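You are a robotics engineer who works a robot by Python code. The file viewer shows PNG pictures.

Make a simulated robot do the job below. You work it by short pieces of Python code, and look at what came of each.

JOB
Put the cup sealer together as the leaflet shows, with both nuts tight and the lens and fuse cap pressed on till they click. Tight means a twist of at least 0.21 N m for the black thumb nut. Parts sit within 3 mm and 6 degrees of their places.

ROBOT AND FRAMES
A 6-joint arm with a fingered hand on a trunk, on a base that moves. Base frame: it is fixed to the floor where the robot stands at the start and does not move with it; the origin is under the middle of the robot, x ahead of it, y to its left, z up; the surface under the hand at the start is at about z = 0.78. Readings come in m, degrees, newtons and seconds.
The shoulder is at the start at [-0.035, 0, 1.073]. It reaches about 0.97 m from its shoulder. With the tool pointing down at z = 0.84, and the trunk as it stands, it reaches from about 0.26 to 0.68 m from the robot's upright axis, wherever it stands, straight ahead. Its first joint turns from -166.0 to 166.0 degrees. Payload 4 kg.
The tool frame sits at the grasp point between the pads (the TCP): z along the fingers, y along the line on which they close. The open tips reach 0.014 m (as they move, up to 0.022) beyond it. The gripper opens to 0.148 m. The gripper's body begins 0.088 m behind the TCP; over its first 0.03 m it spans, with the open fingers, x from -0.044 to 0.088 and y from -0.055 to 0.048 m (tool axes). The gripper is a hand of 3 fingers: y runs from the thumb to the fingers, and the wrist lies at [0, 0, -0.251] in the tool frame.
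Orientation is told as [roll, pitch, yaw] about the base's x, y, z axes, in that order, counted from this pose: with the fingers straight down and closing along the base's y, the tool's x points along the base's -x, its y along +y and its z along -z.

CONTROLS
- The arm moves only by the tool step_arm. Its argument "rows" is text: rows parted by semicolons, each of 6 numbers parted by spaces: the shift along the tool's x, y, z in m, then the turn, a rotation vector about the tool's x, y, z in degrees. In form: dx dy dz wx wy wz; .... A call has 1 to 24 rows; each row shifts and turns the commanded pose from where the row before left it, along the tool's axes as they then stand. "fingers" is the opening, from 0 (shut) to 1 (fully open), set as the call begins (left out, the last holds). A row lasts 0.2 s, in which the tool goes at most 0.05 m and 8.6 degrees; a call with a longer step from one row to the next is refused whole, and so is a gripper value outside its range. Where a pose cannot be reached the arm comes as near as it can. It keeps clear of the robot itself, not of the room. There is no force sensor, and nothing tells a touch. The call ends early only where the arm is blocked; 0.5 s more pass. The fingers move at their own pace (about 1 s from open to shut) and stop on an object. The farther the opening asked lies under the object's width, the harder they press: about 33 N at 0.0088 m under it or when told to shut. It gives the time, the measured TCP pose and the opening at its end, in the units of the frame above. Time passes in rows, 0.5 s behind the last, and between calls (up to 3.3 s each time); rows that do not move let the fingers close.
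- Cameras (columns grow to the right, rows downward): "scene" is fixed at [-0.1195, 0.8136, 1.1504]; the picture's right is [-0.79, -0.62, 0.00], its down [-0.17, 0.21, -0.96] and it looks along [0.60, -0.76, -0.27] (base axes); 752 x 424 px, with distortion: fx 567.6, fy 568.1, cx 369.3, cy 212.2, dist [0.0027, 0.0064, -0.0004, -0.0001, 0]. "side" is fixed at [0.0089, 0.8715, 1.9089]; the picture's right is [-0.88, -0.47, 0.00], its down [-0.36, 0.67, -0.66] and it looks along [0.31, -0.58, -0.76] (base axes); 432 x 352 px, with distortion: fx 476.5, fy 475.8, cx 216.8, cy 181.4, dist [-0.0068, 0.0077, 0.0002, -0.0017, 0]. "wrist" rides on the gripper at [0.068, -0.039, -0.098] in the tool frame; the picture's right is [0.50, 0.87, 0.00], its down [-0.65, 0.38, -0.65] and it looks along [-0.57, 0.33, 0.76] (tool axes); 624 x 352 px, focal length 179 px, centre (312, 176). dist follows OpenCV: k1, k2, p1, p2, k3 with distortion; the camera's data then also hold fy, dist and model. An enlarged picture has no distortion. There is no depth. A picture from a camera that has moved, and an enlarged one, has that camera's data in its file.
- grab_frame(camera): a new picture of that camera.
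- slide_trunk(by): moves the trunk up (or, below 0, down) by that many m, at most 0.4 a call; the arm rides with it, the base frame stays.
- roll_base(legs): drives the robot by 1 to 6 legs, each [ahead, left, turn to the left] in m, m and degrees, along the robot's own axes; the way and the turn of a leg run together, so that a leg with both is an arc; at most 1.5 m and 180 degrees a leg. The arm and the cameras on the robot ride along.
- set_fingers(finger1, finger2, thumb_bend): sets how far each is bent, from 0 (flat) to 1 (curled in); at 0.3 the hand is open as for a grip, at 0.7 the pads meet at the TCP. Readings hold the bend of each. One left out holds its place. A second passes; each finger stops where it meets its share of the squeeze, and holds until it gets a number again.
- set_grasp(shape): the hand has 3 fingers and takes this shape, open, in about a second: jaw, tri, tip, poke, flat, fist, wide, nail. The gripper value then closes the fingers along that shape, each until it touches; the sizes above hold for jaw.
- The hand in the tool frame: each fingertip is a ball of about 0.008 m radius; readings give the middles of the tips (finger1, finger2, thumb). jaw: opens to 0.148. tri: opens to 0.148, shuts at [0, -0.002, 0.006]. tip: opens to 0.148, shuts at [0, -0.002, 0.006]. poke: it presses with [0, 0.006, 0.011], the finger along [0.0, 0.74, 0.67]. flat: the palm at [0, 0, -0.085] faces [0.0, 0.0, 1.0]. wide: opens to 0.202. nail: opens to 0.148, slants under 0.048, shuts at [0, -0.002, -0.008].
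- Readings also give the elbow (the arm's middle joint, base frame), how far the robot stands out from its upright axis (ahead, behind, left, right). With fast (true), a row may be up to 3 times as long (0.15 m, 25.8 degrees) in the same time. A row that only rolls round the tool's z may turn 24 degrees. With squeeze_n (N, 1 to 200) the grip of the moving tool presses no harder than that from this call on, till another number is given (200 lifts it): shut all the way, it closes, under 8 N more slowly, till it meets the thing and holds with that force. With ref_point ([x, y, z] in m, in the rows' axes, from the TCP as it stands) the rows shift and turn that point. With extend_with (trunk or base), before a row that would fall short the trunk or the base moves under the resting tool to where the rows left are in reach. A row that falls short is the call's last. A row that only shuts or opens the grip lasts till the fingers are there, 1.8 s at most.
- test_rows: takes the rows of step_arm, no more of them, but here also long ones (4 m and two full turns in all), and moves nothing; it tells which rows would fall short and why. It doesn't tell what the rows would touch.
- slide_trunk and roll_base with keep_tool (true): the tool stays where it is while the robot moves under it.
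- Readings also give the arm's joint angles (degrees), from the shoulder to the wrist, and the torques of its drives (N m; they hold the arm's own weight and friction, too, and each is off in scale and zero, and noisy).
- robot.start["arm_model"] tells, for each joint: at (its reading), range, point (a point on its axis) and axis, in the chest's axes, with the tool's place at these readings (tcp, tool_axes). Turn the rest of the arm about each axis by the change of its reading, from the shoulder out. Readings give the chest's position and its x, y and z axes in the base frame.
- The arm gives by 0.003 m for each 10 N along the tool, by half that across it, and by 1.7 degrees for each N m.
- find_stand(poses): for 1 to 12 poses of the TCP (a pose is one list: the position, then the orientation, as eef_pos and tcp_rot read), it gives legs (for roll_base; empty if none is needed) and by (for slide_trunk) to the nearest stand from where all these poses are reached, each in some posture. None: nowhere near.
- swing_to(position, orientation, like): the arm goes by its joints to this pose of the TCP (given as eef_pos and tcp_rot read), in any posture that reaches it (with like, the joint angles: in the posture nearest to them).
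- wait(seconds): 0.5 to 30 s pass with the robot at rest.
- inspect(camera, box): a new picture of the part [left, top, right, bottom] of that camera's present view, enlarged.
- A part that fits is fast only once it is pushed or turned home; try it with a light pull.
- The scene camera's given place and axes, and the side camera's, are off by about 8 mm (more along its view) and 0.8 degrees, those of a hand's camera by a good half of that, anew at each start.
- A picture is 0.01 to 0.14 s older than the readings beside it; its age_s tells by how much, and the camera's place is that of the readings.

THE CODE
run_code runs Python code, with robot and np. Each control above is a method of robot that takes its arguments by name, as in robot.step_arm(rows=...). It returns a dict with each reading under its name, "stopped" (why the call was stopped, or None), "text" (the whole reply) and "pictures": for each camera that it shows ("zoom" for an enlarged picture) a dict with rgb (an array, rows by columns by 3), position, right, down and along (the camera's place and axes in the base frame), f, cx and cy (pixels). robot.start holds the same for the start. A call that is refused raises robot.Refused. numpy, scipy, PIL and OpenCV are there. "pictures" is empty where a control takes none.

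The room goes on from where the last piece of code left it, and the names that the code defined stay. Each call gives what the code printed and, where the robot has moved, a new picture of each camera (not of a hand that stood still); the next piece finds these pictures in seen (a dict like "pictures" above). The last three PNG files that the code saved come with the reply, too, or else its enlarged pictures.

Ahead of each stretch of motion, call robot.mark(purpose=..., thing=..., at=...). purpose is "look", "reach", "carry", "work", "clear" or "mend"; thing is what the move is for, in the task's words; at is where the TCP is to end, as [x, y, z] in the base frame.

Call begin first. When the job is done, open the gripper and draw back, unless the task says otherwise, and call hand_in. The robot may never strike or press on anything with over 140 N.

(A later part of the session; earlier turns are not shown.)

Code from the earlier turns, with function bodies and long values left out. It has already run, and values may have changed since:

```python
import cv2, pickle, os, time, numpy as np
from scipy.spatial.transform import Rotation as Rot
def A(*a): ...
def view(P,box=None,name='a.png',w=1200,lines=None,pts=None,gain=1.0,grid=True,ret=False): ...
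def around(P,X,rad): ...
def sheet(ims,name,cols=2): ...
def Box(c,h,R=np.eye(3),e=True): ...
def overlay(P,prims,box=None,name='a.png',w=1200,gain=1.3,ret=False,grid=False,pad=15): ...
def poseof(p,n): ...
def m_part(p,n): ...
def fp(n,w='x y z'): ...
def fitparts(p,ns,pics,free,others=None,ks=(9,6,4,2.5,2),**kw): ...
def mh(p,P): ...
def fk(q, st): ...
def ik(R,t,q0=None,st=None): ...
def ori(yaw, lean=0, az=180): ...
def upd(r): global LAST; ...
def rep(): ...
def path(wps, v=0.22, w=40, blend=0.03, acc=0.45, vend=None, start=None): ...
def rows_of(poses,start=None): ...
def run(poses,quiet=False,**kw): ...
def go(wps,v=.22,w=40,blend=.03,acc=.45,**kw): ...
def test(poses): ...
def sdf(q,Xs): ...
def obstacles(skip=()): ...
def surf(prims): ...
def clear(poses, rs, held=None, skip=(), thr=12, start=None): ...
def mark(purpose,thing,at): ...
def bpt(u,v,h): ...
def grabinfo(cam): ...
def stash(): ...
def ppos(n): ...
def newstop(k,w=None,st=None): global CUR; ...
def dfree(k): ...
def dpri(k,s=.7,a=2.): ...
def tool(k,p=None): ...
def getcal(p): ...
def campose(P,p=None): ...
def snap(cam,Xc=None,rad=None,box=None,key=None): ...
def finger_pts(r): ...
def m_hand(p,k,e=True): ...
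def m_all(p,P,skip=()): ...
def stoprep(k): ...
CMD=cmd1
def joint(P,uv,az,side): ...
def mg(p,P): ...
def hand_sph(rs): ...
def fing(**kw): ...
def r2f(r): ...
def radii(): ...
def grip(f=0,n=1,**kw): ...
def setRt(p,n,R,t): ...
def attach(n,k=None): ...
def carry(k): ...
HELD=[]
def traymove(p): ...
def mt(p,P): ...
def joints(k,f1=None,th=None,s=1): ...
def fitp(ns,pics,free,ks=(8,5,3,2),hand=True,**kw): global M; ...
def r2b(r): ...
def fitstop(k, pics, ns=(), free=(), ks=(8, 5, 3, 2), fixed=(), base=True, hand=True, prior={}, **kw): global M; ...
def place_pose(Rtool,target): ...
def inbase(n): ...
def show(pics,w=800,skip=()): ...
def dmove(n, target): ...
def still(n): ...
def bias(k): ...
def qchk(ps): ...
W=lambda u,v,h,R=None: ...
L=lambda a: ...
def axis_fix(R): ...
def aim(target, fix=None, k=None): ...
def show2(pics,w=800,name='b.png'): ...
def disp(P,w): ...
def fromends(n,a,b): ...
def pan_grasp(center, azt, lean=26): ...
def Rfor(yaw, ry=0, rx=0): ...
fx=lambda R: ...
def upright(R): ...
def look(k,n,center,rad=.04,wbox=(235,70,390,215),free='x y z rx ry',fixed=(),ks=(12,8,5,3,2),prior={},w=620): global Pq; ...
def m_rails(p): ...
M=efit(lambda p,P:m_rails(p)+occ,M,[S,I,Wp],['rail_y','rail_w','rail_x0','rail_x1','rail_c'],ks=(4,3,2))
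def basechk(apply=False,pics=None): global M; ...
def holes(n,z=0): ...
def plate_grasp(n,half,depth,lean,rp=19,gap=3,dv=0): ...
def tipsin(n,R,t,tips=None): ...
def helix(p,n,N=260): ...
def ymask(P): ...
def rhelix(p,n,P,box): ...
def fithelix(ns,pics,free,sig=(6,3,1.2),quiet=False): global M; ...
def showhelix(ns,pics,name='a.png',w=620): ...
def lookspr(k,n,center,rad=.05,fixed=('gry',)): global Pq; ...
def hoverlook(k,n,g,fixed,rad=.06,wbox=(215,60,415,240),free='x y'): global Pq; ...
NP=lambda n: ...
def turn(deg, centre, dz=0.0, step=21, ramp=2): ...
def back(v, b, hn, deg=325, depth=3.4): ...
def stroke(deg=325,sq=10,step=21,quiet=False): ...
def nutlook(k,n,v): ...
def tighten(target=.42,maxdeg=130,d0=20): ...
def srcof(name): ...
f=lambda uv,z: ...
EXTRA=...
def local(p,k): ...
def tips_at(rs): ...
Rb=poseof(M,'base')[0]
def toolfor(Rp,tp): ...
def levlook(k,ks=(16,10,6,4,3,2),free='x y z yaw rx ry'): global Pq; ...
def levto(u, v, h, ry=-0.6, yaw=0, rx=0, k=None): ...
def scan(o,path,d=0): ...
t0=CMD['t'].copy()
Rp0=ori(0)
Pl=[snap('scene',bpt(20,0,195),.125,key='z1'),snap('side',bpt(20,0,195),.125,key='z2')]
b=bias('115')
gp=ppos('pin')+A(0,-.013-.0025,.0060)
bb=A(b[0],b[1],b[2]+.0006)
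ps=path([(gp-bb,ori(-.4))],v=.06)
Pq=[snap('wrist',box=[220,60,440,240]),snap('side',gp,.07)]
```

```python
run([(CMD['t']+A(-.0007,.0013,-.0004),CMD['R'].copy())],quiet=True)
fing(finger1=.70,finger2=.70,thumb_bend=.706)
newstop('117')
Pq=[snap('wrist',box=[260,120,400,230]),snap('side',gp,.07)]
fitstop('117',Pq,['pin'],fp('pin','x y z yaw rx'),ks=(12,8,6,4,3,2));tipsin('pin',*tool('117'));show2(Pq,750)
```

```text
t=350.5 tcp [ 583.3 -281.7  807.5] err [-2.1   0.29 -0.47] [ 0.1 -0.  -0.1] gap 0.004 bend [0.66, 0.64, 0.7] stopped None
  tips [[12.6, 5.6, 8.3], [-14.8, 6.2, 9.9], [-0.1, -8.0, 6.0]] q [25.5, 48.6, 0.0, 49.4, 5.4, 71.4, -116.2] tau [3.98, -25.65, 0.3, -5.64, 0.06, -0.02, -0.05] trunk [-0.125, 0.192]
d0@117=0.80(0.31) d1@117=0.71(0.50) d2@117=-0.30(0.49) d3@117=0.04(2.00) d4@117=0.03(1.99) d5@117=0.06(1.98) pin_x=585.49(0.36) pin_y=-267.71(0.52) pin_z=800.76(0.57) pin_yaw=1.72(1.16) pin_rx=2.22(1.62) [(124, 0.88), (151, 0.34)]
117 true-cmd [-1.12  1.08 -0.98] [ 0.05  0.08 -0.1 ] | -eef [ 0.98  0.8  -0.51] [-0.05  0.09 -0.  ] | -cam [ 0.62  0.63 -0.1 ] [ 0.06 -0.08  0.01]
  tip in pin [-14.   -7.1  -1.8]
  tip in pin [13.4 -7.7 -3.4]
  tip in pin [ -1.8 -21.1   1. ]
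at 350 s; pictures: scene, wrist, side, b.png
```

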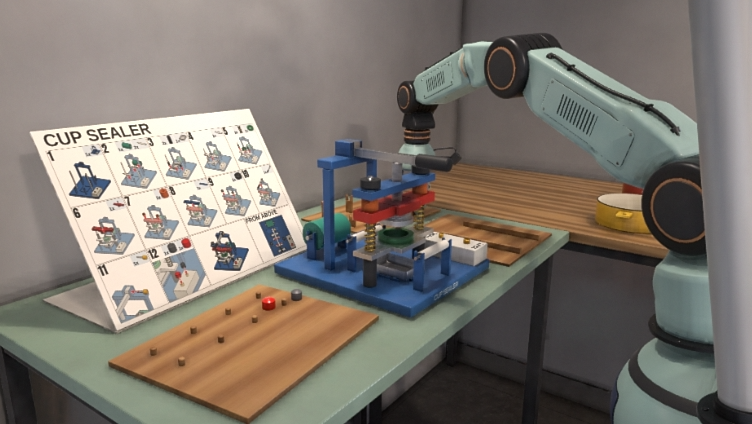

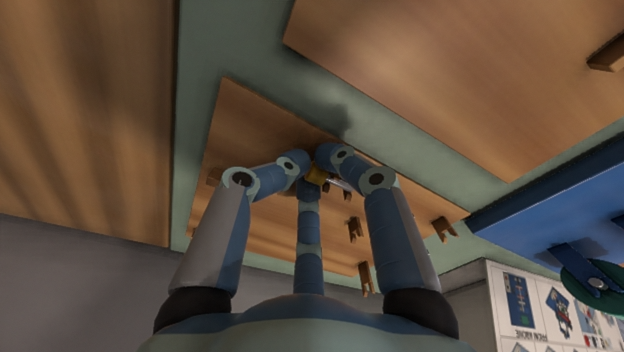

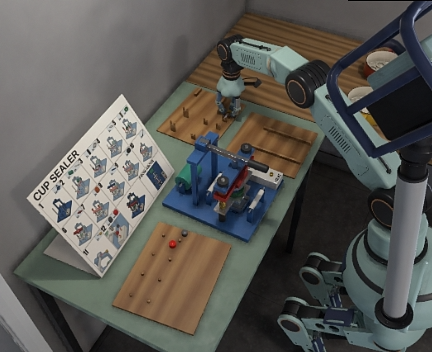

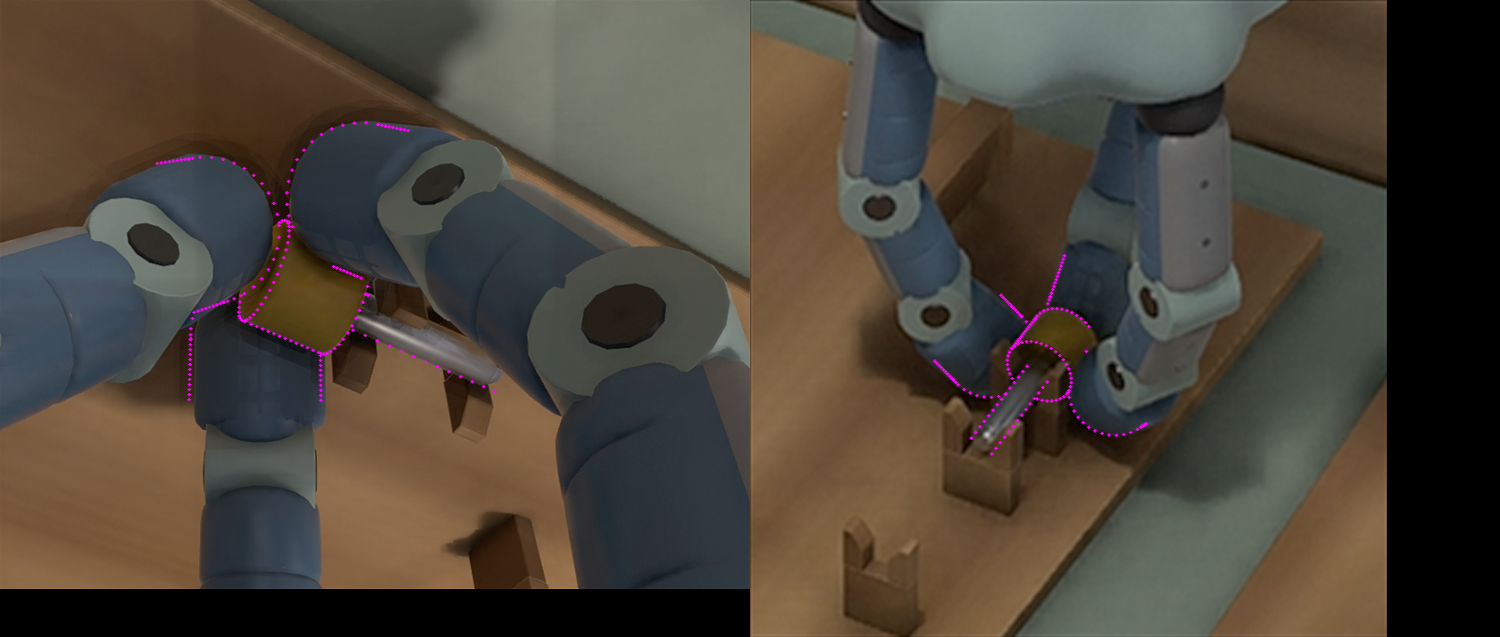

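```python
attach('pin','117');mark('carry','pin',bpt(94.6,-45,205))
go([(CMD['t']+A(0.0005,0,.026),CMD['R'])],v=.04)
newstop('118');carry('118')
Pq=[snap('wrist',box=[260,120,400,230]),snap('side',ppos('pin'),.06)]
fitstop('118',Pq,['pin'],fp('pin','x y z yaw rx'),ks=(20,12,8,6,4,3,2));tipsin('pin',*tool('118'));attach('pin','118');print(HELD[2]*1e3);show2(Pq,750)
```

```text
t=351.7 tcp [ 584.8 -281.   833.6] err [-1.1   0.99 -0.37] [ 0.1 -0.  -0.1] gap 0.0037 bend [0.66, 0.65, 0.7] stopped None
  tips [[13.2, 5.1, 8.8], [-14.2, 6.3, 9.3], [-0.1, -8.0, 6.0]] q [25.7, 47.4, 0.0, 47.5, 5.3, 74.5, -116.1] tau [3.76, -25.62, 0.23, -6.09, 0.11, 0.1, -0.03] trunk [-0.125, 0.192]
d0@118=0.37(0.31) d1@118=0.71(0.51) d2@118=-0.54(0.48) d3@118=0.08(2.00) d4@118=0.05(1.99) d5@118=-0.03(1.98) pin_x=584.77(0.36) pin_y=-267.62(0.53) pin_z=826.33(0.59) pin_yaw=2.17(1.13) pin_rx=2.42(1.69) [(127, 1.27), (156, 0.37)]
118 true-cmd [-1.38  1.65 -1.18] [ 0.06  0.02 -0.1 ] | -eef [-0.28  0.66 -0.8 ] [-0.04  0.02  0.  ] | -cam [ 1.03  0.75 -0.27] [ 0.05 -0.01 -0.  ]
  tip in pin [-13.7  -7.1  -2. ]
  tip in pin [13.7 -7.2 -2.6]
  tip in pin [ -1.  -20.6   1.3]
[-0.1464 12.7077  6.4766]
at 352 s; pictures: scene, wrist, side, b.png
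```

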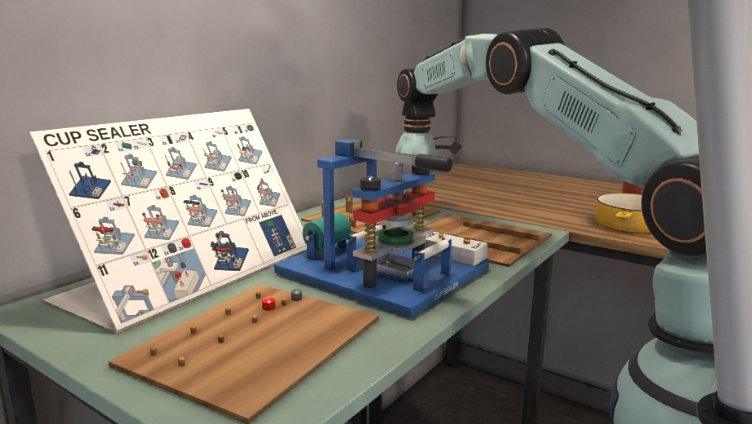

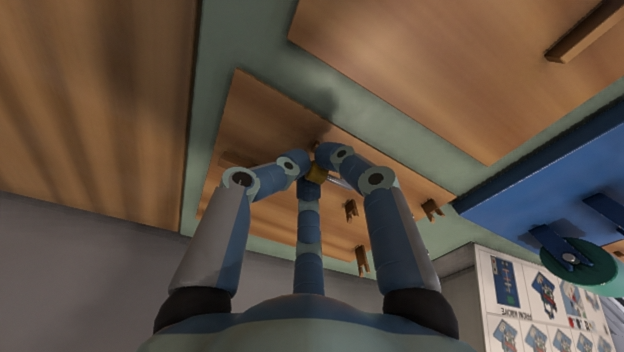

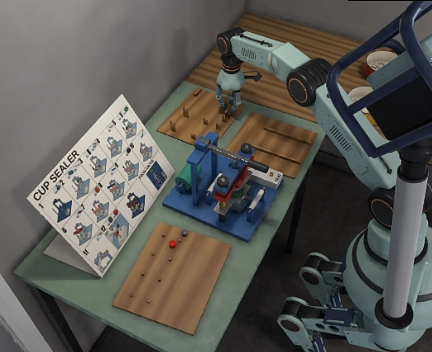

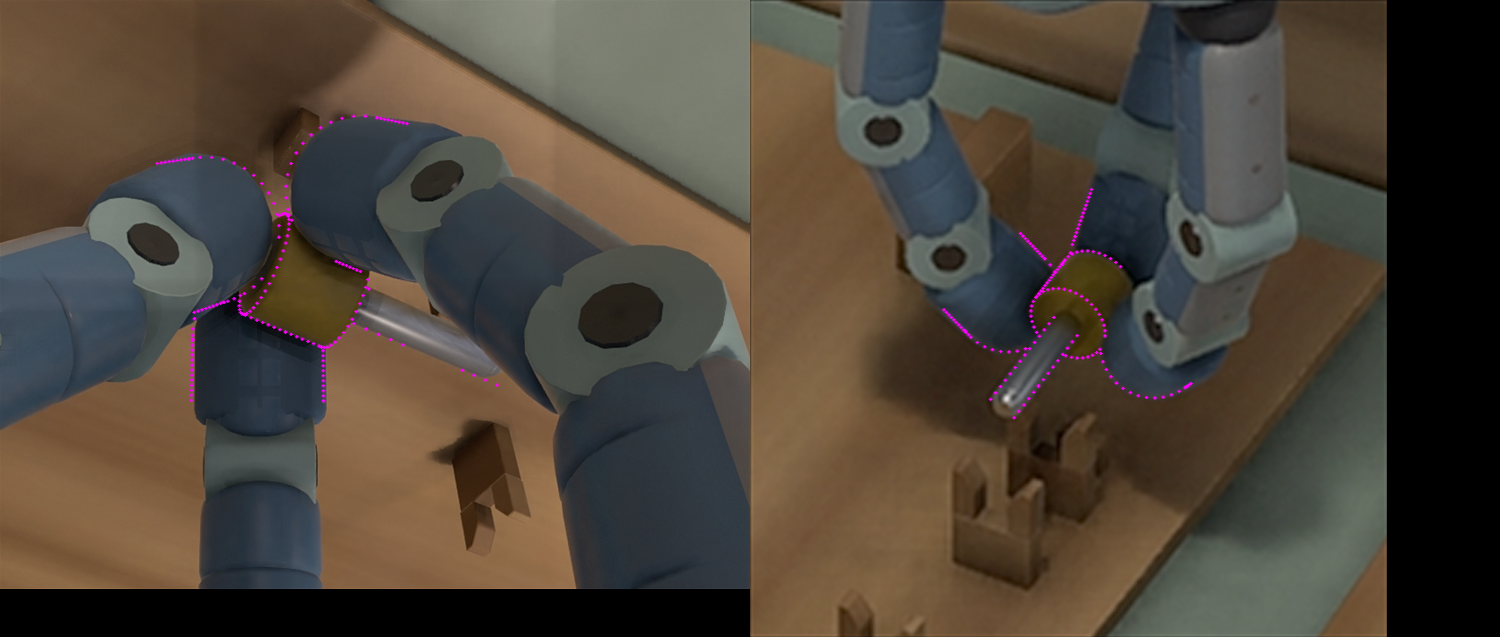

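```python
def pinaxis_tool():
    return HELD[1][:,1]
def pinpose(v,h,u=94.6,Rstart=None):
    R=Rstart if Rstart is not None else ori(0);a=R@HELD[1][:,1];d=Rb[:,1]
    ax=np.cross(a,d);R=Rot.from_rotvec(ax/np.linalg.norm(ax)*np.arcsin(np.linalg.norm(ax))).as_matrix()@R
    return bpt(u,v,h)-R@HELD[2],R
th,Rh=pinpose(-55,204)
bb=A(-.0005,.0005,-.0012)
ps=path([(CMD['t']+A(-.02,.04,.13),CMD['R']),(th-bb+A(.01,-.06,.035),Rh),(th-bb,Rh,.08)],v=.2,acc=.4,blend=[.06,.03])
clear([(t+bb,R) for t,R in ps],[15,15,8],held=HELD,thr=25);qchk(ps)
run(ps)
def pinlook(k,ks=(12,8,6,4,3,2),free='x y z yaw rx',prior={}):
    global Pq
    newstop(k)
    if HELD: carry(k)
    c=bpt(94,-35,203)
    Pq=[snap('wrist',box=[215,20,470,260]),snap('scene',c,.07),snap('side',c,.07)]
    fitstop(k,Pq,fixed=['blu','red','nutA','nutB','lev'],ks=(8,5,3,2))
    if HELD: carry(k)
    fitp(['pin'],Pq,fp('pin',free),ks=ks)
    fitstop(k,Pq,['pin'],fp('pin',free),fixed=['blu','red','nutA','nutB','lev'],ks=(4,3,2),prior=prior)
    if HELD: attach('pin',k);print('in hand',HELD[2]*1e3)
    inbase('pin');Rq,tq=poseof(M,'pin');print('tip',((tq+Rq@A(0,.029,0)-bpt(0,0,0))@Rb*1e3).round(2));tipsin('pin',*tool(k))
    ims=[]
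    for P,r in zip(Pq,(.04,.04,.04)):
        box=[int(x) for x in around(P,bpt(94,-30,200),r)]
        ims+=[overlay(P,m_all(M,P),box,w=520,ret=True,gain=1.6)]
    for P,r in zip(Pq,(.04,.04,.04)):
        box=[int(x) for x in around(P,bpt(94,-30,200),r)]
        ims+=[view(P,box,w=520,ret=True,gain=1.6,grid=False)]
    sheet(ims,'a.png',3)
pinlook('119')
```

```text
rows 16 near: ['base80/pad150 6.3 @16.0', 'base80/HELD 9.4 @16.0', 'base79/HELD 13.2 @16.0', 'pfork1/pad150 14.6 @0.5', 'pfork1/HELD 16.8 @0.5', 'base81/HELD 16.8 @16.0', 'lev/HELD 20.0 @16.0', 'base76/pad150 20.7 @16.0', 'pfork2/HELD 23.1 @0.5', 'base76/HELD 23.2 @16.0']
q min [  -2.   10.    0.   47.   -3.   76. -116.    0.] max [ 26.  47.   0.  82.   5.  83. -85.   0.] max step [4. 5. 0. 6. 1. 3. 4. 0.]
t=355.2 tcp [ 482.4   11.6 1009.7] err [-1.1   2.6  -1.23] [ 0.07  0.06 -0.03] gap 0.0037 bend [0.66, 0.65, 0.7] stopped None
  tips [[13.2, 5.1, 8.8], [-14.6, 5.9, 8.5], [-0.1, -8.0, 6.0]] q [-2.7, 10.0, 0.0, 82.4, -3.0, 75.9, -84.0] tau [2.06, -17.85, 0.42, -6.0, 0.12, 0.0, -0.07] trunk [-0.125, 0.192]
d0@119=-0.33(0.08) d1@119=-0.57(0.08) d2@119=0.36(0.11) d3@119=-1.26(0.59) d4@119=2.15(0.52) d5@119=1.37(0.60) [(1079, 0.81), (49, 0.39), (35, 0.6)]
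119 true-cmd [-1.02  1.42 -1.42] [-0.02  0.17 -0.04] | -eef [ 0.08 -1.19 -0.18] [-0.08  0.11 -0.01] | -cam [-0.74  0.04  0.9 ] [-0.06  0.14  0.16]
pin_x=483.34(0.14) pin_y=23.13(0.14) pin_z=1002.16(0.11) pin_yaw=0.35(0.74) pin_rx=-0.58(0.70) [(61, 0.94), (81, 0.38), (90, 0.42)]
d0@119=-0.33(0.07) d1@119=-0.56(0.08) d2@119=0.32(0.11) d3@119=-1.26(0.59) d4@119=2.24(0.52) d5@119=1.28(0.59) pin_x=483.36(0.14) pin_y=23.10(0.15) pin_z=1002.15(0.11) pin_yaw=0.22(0.75) pin_rx=-0.61(0.70) [(1116, 0.78), (131, 0.4), (129, 0.46)]
119 true-cmd [-1.01  1.43 -1.46] [-0.02  0.17 -0.05] | -eef [ 0.09 -1.17 -0.22] [-0.08  0.12 -0.01] | -cam [-0.74  0.06  0.86] [-0.06  0.14  0.16]
in hand [-0.331  12.9945  6.7889]
pin in base [ 94.28 -53.8  203.41] yaw,ry,rx [ 0.01  0.13 -0.61]
tip [ 94.27 -24.8  203.1 ]
  tip in pin [-13.9  -7.3  -1.8]
  tip in pin [13.9 -7.8 -1.5]
  tip in pin [ -1.2 -20.9   1.4]
at 355 s; pictures: scene, wrist, side, a.png
```

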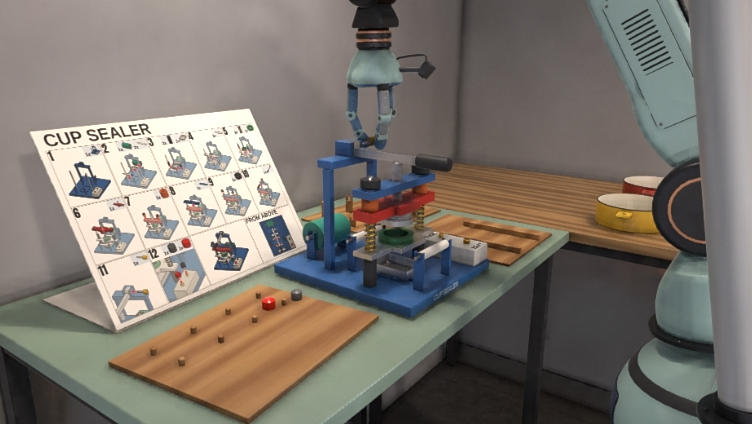

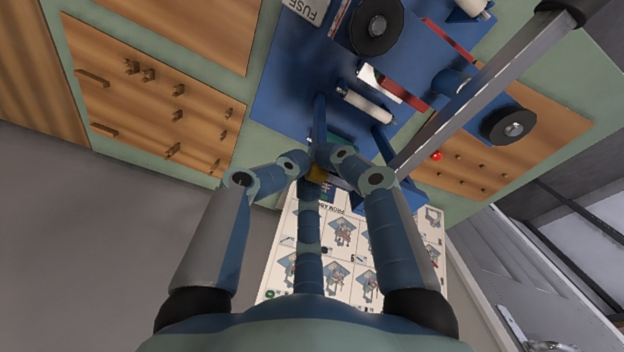

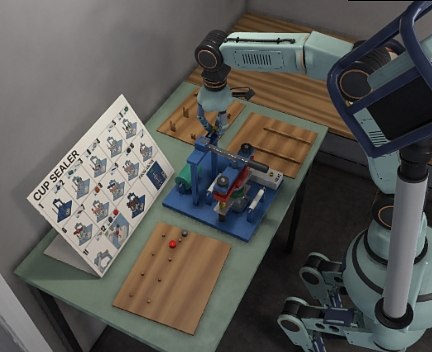

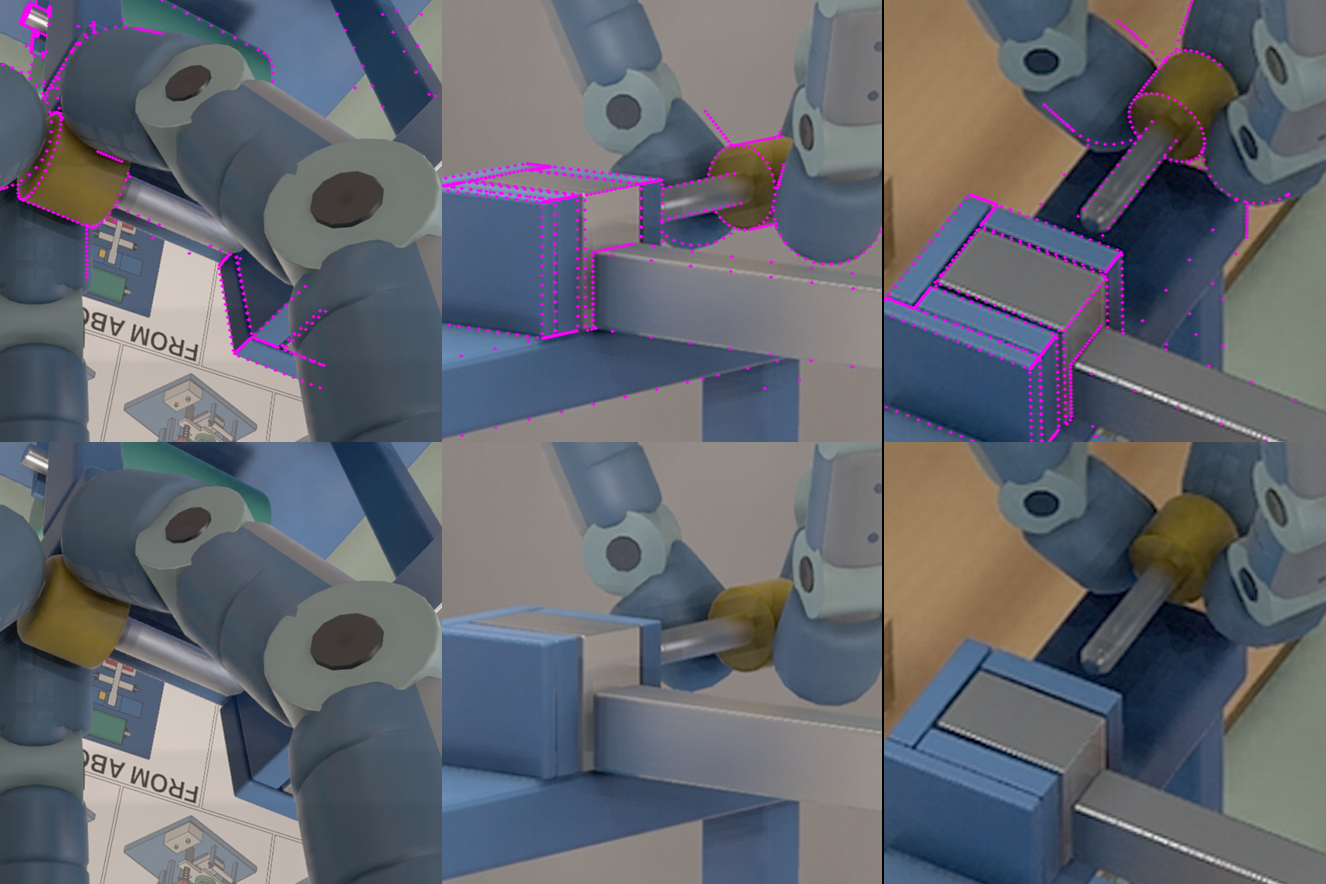

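```python
def pinmove(u,v,h):
    # translation only, putting the middle of the shaft's outer half on (u,h) and the head's shoulder at v
    Rq,tq=poseof(M,'pin');tip=(tq+Rq@A(0,.024,0)-bpt(0,0,0))@Rb*1e3;o=(tq-bpt(0,0,0))@Rb*1e3
    return CMD['t']+Rb@A(u-tip[0],v-o[1],h-tip[2])*1e-3
go([(pinmove(94.6,-52,199.),CMD['R']),(pinmove(94.6,-47,199.),CMD['R'])],v=.02,blend=.002)
pinlook('120',ks=(6,4,3,2))
```

```text
t=356.0 tcp [ 483.6   17.8 1006.6] err [-0.2   2.   -0.18] [ 0.07  0.06 -0.03] gap 0.0037 bend [0.66, 0.65, 0.7] stopped None
  tips [[13.2, 5.1, 8.8], [-14.6, 5.9, 8.5], [-0.1, -8.0, 6.0]] q [-3.5, 10.2, 0.0, 82.7, -3.1, 75.4, -83.2] tau [1.57, -17.84, 0.32, -5.88, 0.09, -0.02, -0.02] trunk [-0.125, 0.192]
d0@120=-0.24(0.07) d1@120=0.39(0.08) d2@120=-0.83(0.12) d3@120=-0.18(0.64) d4@120=1.84(0.58) d5@120=1.26(0.69) [(968, 0.84), (31, 0.23), (39, 0.9)]
120 true-cmd [-0.92  1.2  -1.11] [ 0.05  0.15 -0.07] | -eef [-0.72 -0.8  -0.93] [-0.02  0.1  -0.03] | -cam [ 0.24  1.58 -0.74] [-0.    0.12  0.18]
pin_x=483.65(0.16) pin_y=29.67(0.15) pin_z=998.45(0.13) pin_yaw=0.35(0.90) pin_rx=-0.23(0.91) [(63, 1.0), (73, 0.38), (82, 0.37)]
d0@120=-0.25(0.07) d1@120=0.41(0.08) d2@120=-0.87(0.11) d3@120=-0.19(0.64) d4@120=1.81(0.58) d5@120=1.02(0.68) pin_x=483.69(0.15) pin_y=29.67(0.16) pin_z=998.44(0.13) pin_yaw=0.05(0.86) pin_rx=-0.25(0.91) [(1035, 0.81), (104, 0.33), (127, 0.43)]
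120 true-cmd [-0.94  1.22 -1.14] [ 0.04  0.15 -0.08] | -eef [-0.73 -0.78 -0.97] [-0.02  0.09 -0.05] | -cam [ 0.23  1.6  -0.77] [-0.    0.11  0.17]
in hand [-0.2715 12.9541  6.6754]
pin in base [ 94.63 -47.24 199.7 ] yaw,ry,rx [-0.16  0.11 -0.25]
tip [ 94.71 -18.24 199.57]
  tip in pin [-13.8  -7.3  -1.8]
  tip in pin [14.  -7.8 -1.6]
  tip in pin [ -1.1 -20.9   1.4]
at 356 s; pictures: scene, wrist, side, a.png
```

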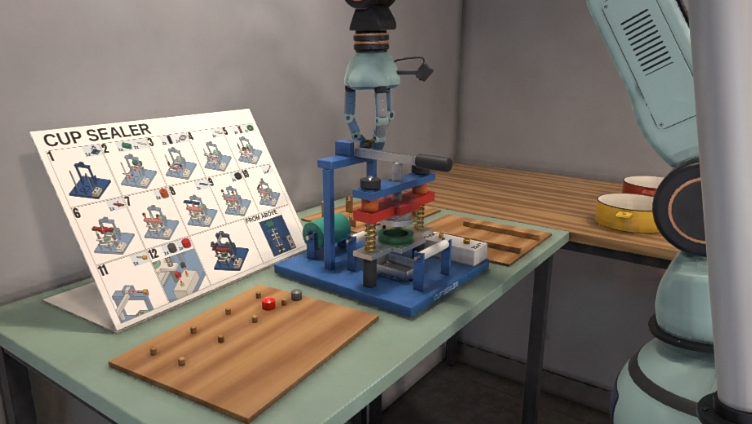

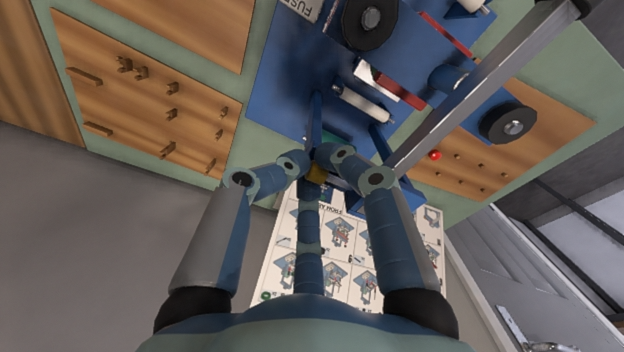

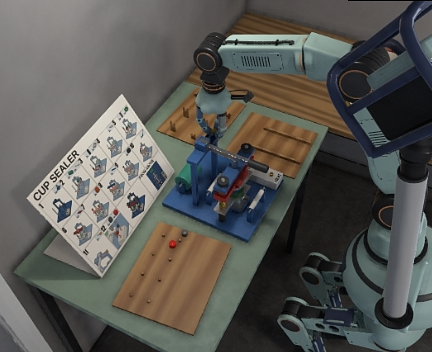

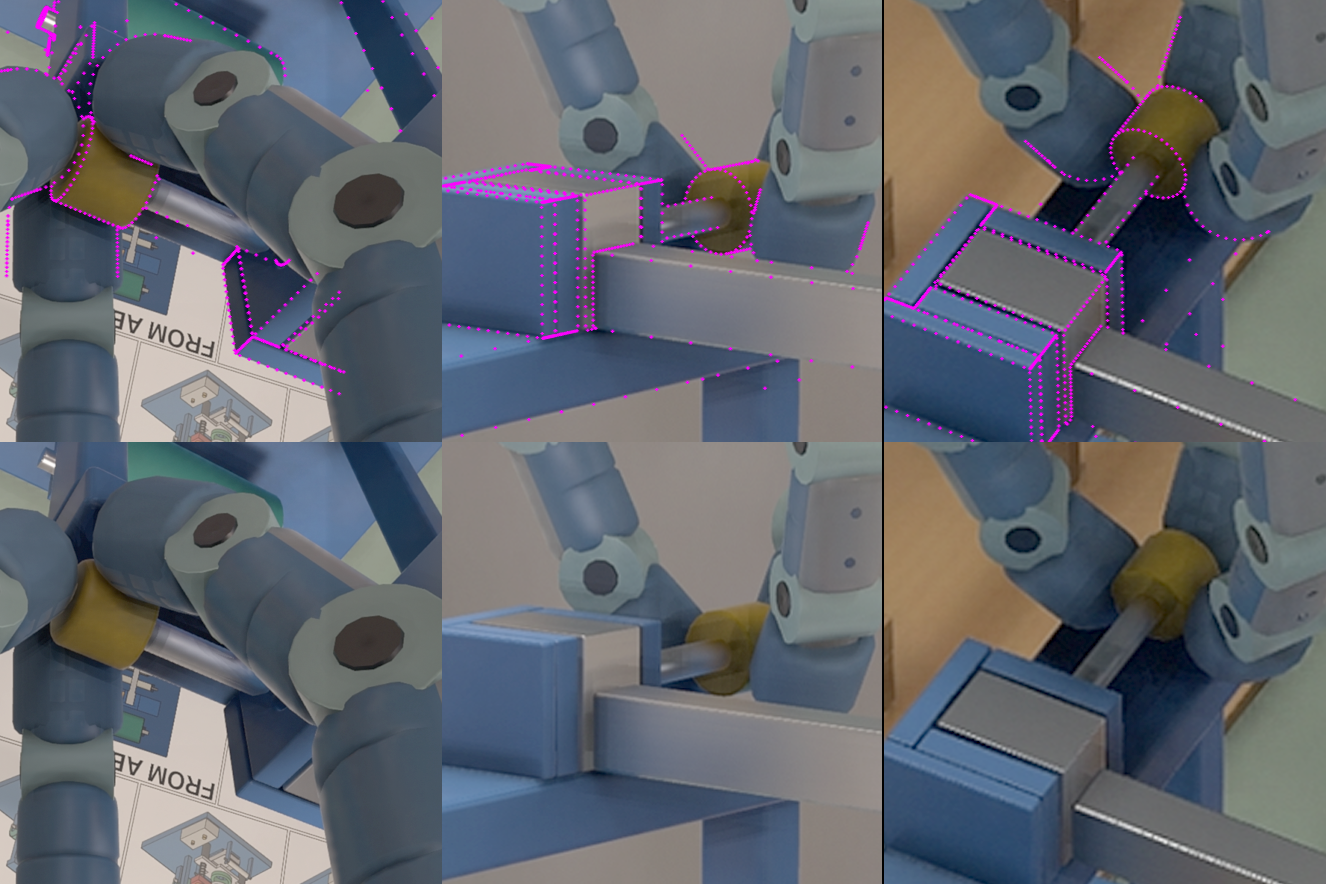

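```python
mark('work','pin',bpt(94.6,-37,205.7))
go([(pinmove(94.62,-46.2,198.95),CMD['R']),(pinmove(94.62,-40,198.95),CMD['R'])],v=.012,blend=.0005)
pinlook('121',ks=(10,6,4,3,2))
```

```text
t=357.3 tcp [ 483.7   25.3 1005.7] err [-0.    2.26 -0.43] [ 0.17  0.05 -0.03] gap 0.0037 bend [0.66, 0.65, 0.7] stopped None
  tips [[13.2, 5.1, 8.8], [-13.1, 6.7, 9.2], [-0.1, -8.0, 6.0]] q [-4.5, 10.4, 0.0, 82.6, -3.3, 75.4, -82.2] tau [1.27, -16.59, 0.29, -4.7, 0.36, 0.02, -0.06] trunk [-0.125, 0.192]
d0@121=-0.51(0.08) d1@121=-0.92(0.08) d2@121=-0.29(0.11) d3@121=0.09(0.69) d4@121=0.84(0.59) d5@121=-1.55(0.81) [(934, 0.94), (29, 0.27), (60, 0.57)]
121 true-cmd [-0.68  1.12 -0.89] [ 0.08  0.05 -0.21] | -eef [-0.67 -1.14 -0.45] [-0.08 -0.   -0.18] | -cam [-0.34 -0.71 -0.13] [0.09 0.1  0.  ]
pin_x=483.95(0.15) pin_y=36.63(0.18) pin_z=997.85(0.16) pin_yaw=-0.59(0.98) pin_rx=-0.27(1.12) [(62, 0.66), (49, 0.49), (68, 0.32)]
d0@121=-0.52(0.07) d1@121=-0.92(0.07) d2@121=-0.31(0.10) d3@121=0.21(0.68) d4@121=0.92(0.58) d5@121=-1.74(0.78) pin_x=483.94(0.16) pin_y=36.64(0.19) pin_z=997.85(0.16) pin_yaw=-0.62(1.00) pin_rx=-0.23(1.14) [(1010, 0.87), (79, 0.37), (133, 0.37)]
121 true-cmd [-0.69  1.12 -0.91] [ 0.09  0.06 -0.22] | -eef [-0.69 -1.14 -0.48] [-0.07  0.   -0.19] | -cam [-0.35 -0.71 -0.15] [ 0.1   0.1  -0.01]
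in hand [-0.3436 12.792   6.8752]
pin in base [ 94.91 -40.27 199.11] yaw,ry,rx [-0.82  0.01 -0.23]
tip [ 95.33 -11.27 198.99]
  tip in pin [-13.8  -7.3  -1.7]
  tip in pin [12.5 -6.6 -2.1]
  tip in pin [ -1.  -20.7   1.6]
at 357 s; pictures: scene, wrist, side, a.png
```

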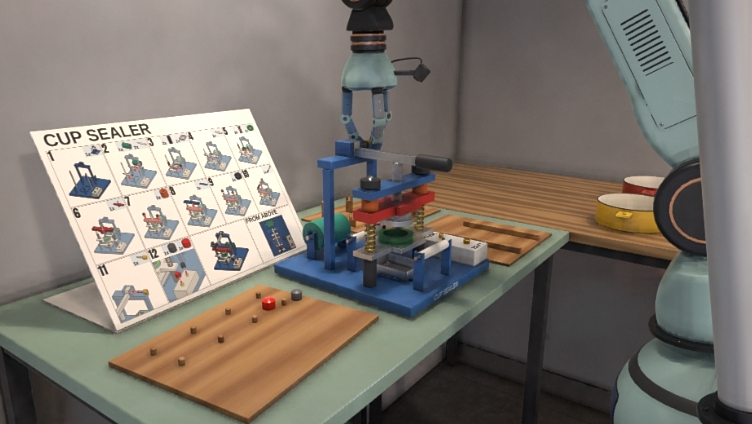

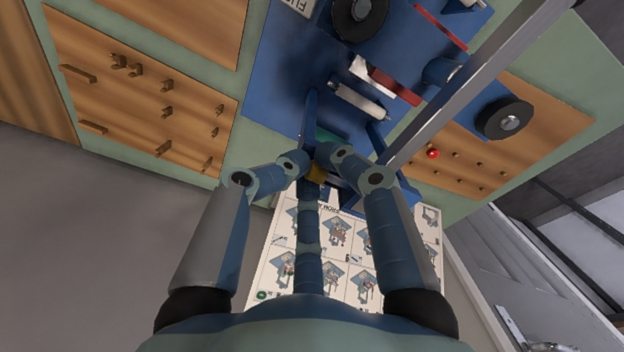

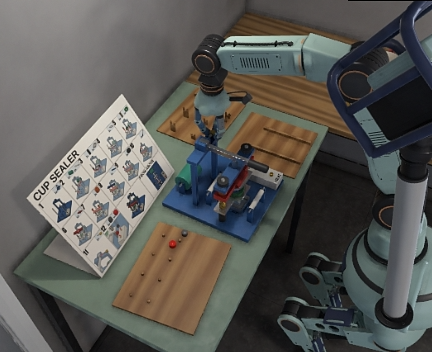

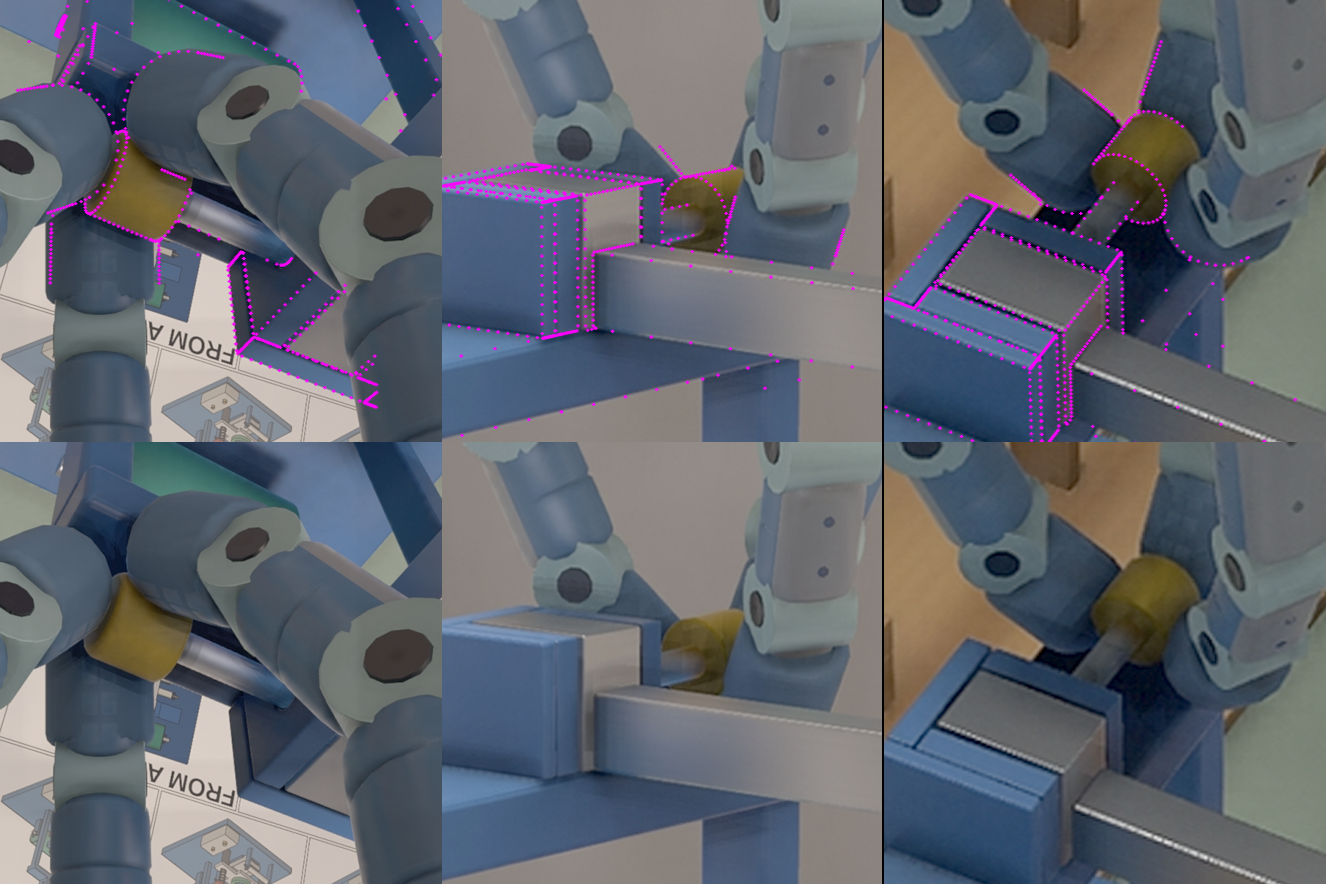

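```python
go([(CMD['t']+Rb@A(-.0003,.0148,.0002),CMD['R'])],v=.015)
pinlook('122',ks=(14,10,6,4,3,2),prior={})
```

```text
t=358.8 tcp [ 482.3   41.  1005.8] err [-1.05  3.16 -0.53] [ 0.17  0.15 -0.03] gap 0.0035 bend [0.65, 0.65, 0.7] stopped None
  tips [[13.2, 5.1, 8.8], [-13.1, 6.7, 9.2], [-0.3, -6.7, 6.0]] q [-6.4, 10.5, 0.0, 82.4, -3.7, 75.7, -80.2] tau [1.12, -16.98, 0.3, -5.9, 0.0, 0.04, -0.08] trunk [-0.125, 0.192]
d0@122=0.07(0.07) d1@122=-0.64(0.07) d2@122=-0.26(0.09) d3@122=-0.09(0.64) d4@122=-0.42(0.63) d5@122=0.06(0.79) [(975, 0.84), (23, 0.34), (44, 0.93)]
122 true-cmd [-1.15  1.43 -0.61] [ 0.12  0.09 -0.13] | -eef [-0.1  -1.73 -0.07] [-0.05 -0.06 -0.09] | -cam [ 0.24  0.45 -0.45] [0.03 0.01 0.1 ]
pin_x=483.13(0.19) pin_y=52.46(0.22) pin_z=998.31(0.24) pin_yaw=-0.01(1.22) pin_rx=-0.35(1.45) [(51, 0.44), (18, 0.41), (44, 0.14)]
d0@122=0.09(0.07) d1@122=-0.65(0.07) d2@122=-0.28(0.09) d3@122=-0.06(0.64) d4@122=-0.49(0.62) d5@122=0.10(0.79) pin_x=483.14(0.19) pin_y=52.44(0.22) pin_z=998.30(0.24) pin_yaw=-0.09(1.22) pin_rx=-0.35(1.45) [(1005, 0.8), (44, 0.39), (92, 0.36)]
122 true-cmd [-1.13  1.42 -0.62] [ 0.13  0.09 -0.13] | -eef [-0.08 -1.74 -0.09] [-0.04 -0.07 -0.09] | -cam [ 0.26  0.44 -0.47] [0.04 0.01 0.1 ]
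in hand [-0.3362 13.4869  6.8885]
pin in base [ 94.17 -24.46 199.56] yaw,ry,rx [-0.29  0.05 -0.35]
tip [ 94.31   4.54 199.39]
  tip in pin [-13.9  -7.8  -1.6]
  tip in pin [12.5 -7.4 -2.1]
  tip in pin [ -0.9 -20.1   1.6]
at 359 s; pictures: scene, wrist, side, a.png
```

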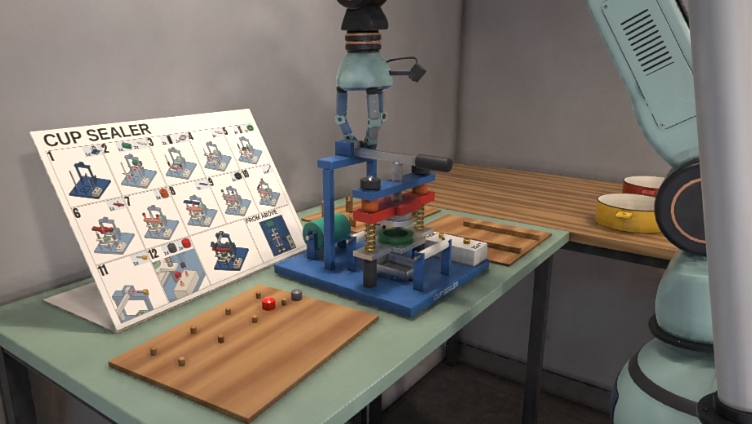

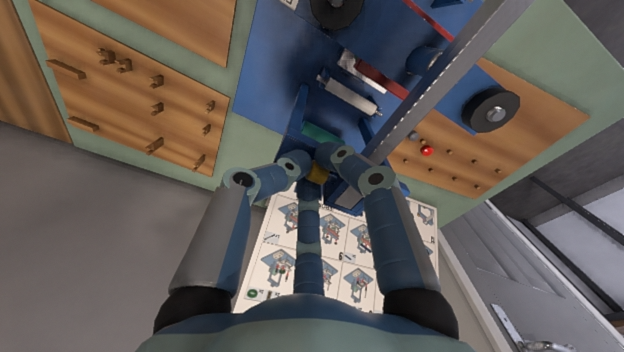

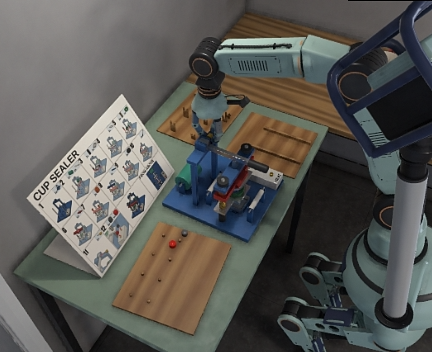

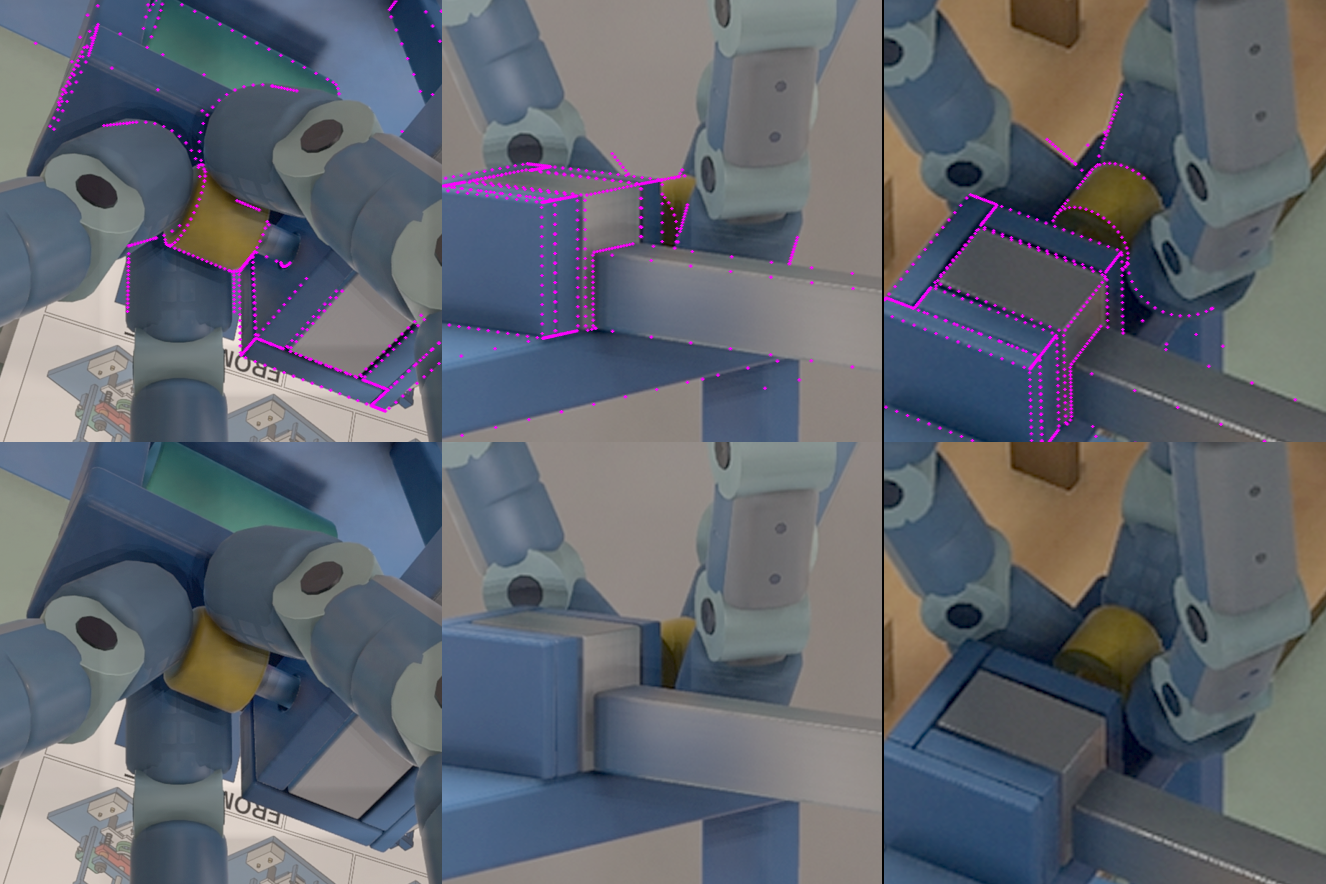

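```python
b=bias('122');Rpush=ori(.2,8,270)
def pushpose(v,h=200.8): return bpt(94.6,v,h)-Rpush@A(0,.004,.006)
print('fingers mid now',((tool('122')[1]+tool('122')[0]@A(0,.006,.009)-bpt(0,0,0))@Rb*1e3).round(1))
HELD.clear()
tb=pushpose(-24.5-13-8-2.5-6.2)
ps=path([(CMD['t']+A(0,-.008,.0006),CMD['R']),(tb-b,Rpush)],v=.05,w=25,blend=.004)
clear([(t+b,R) for t,R in ps],[20.5,20.5,8],thr=8,start=(CMD['t']+b,CMD['R']))
clear([(pushpose(-36+2),Rpush)],[8,8,8],thr=8,start=(tb,Rpush),skip=('pin',))
fing(finger1=r2b(20.5),finger2=r2b(20.5))
run(ps)
pinlook('123',ks=(14,10,6,4,3,2))
```

```text
fingers mid now [ 93.5 -32.  197.7]
rows 4 near: ['pin/pad150 0.9 @0.5', 'base80/pad270 1.2 @3.5', 'base81/pad150 3.6 @0.5', 'base79/pad30 6.0 @0.5']
rows 1 near: ['base80/pad270 0.4 @1.0', 'base81/pad150 4.7 @1.0', 'base79/pad150 5.4 @1.0']
t=360.1 tcp [ 483.9   42.6 1006.8] err [0.55 4.76 0.47] [ 0.17  0.05 -0.03] gap 0.008 bend [0.63, 0.64, 0.7] stopped None
  tips [[16.3, 8.6, 9.3], [-14.0, 6.1, 9.3], [-0.2, -7.5, 6.2]] q [-6.4, 10.5, 0.0, 82.3, -3.6, 75.7, -80.3] tau [1.55, -16.83, 0.19, -4.85, 0.04, 0.47, -0.09] trunk [-0.125, 0.192]
t=361.5 tcp [ 483.9   18.  1004.9] err [-0.93  1.51 -0.64] [-0.2   0.03 -0.1 ] gap 0.0111 bend [0.63, 0.62, 0.7] stopped None
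  tips [[17.8, 10.3, 5.7], [-19.4, 11.7, 7.6], [-0.2, -7.5, 6.2]] q [2.0, 10.3, 0.0, 83.1, 8.5, 75.2, -94.3] tau [1.65, -17.32, 0.44, -6.32, 0.17, 0.14, 0.01] trunk [-0.125, 0.192]
d0@123=-0.70(0.07) d1@123=-0.47(0.10) d2@123=0.07(0.08) d3@123=-0.43(0.65) d4@123=-0.77(0.50) d5@123=1.74(0.64) [(1241, 0.83), (34, 1.0), (72, 0.88)]
123 true-cmd [-1.69  0.67 -0.58] [-0.22  0.01  0.01] | -eef [-0.75 -0.84  0.07] [-0.02 -0.01  0.11] | -cam [-0.65 -0.11  0.07] [-0.03 -0.07  0.09]
pin_x=482.70(0.17) pin_y=53.25(0.18) pin_z=996.23(0.22) pin_yaw=-4.58(1.35) pin_rx=5.94(1.31) [(38, 0.39), (29, 0.51), (70, 0.46)]
d0@123=-0.67(0.07) d1@123=-0.49(0.09) d2@123=0.04(0.08) d3@123=-0.32(0.64) d4@123=-0.49(0.50) d5@123=1.72(0.64) pin_x=482.73(0.17) pin_y=53.22(0.19) pin_z=996.22(0.22) pin_yaw=-4.64(1.35) pin_rx=5.94(1.32) [(1285, 0.78), (65, 0.65), (143, 0.58)]
123 true-cmd [-1.66  0.65 -0.6 ] [-0.22  0.03  0.01] | -eef [-0.72 -0.86  0.04] [-0.02  0.    0.1 ] | -cam [-0.63 -0.13  0.04] [-0.02 -0.06  0.09]
pin in base [ 93.75 -23.68 197.48] yaw,ry,rx [-4.85  0.05  5.94]
tip [ 96.19   5.06 200.49]
  tip in pin [-15.3 -25.9   7.2]
  tip in pin [ 21.6 -21.3   5. ]
  tip in pin [  4.1 -42.1   6. ]
at 361 s; pictures: scene, wrist, side, a.png
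```

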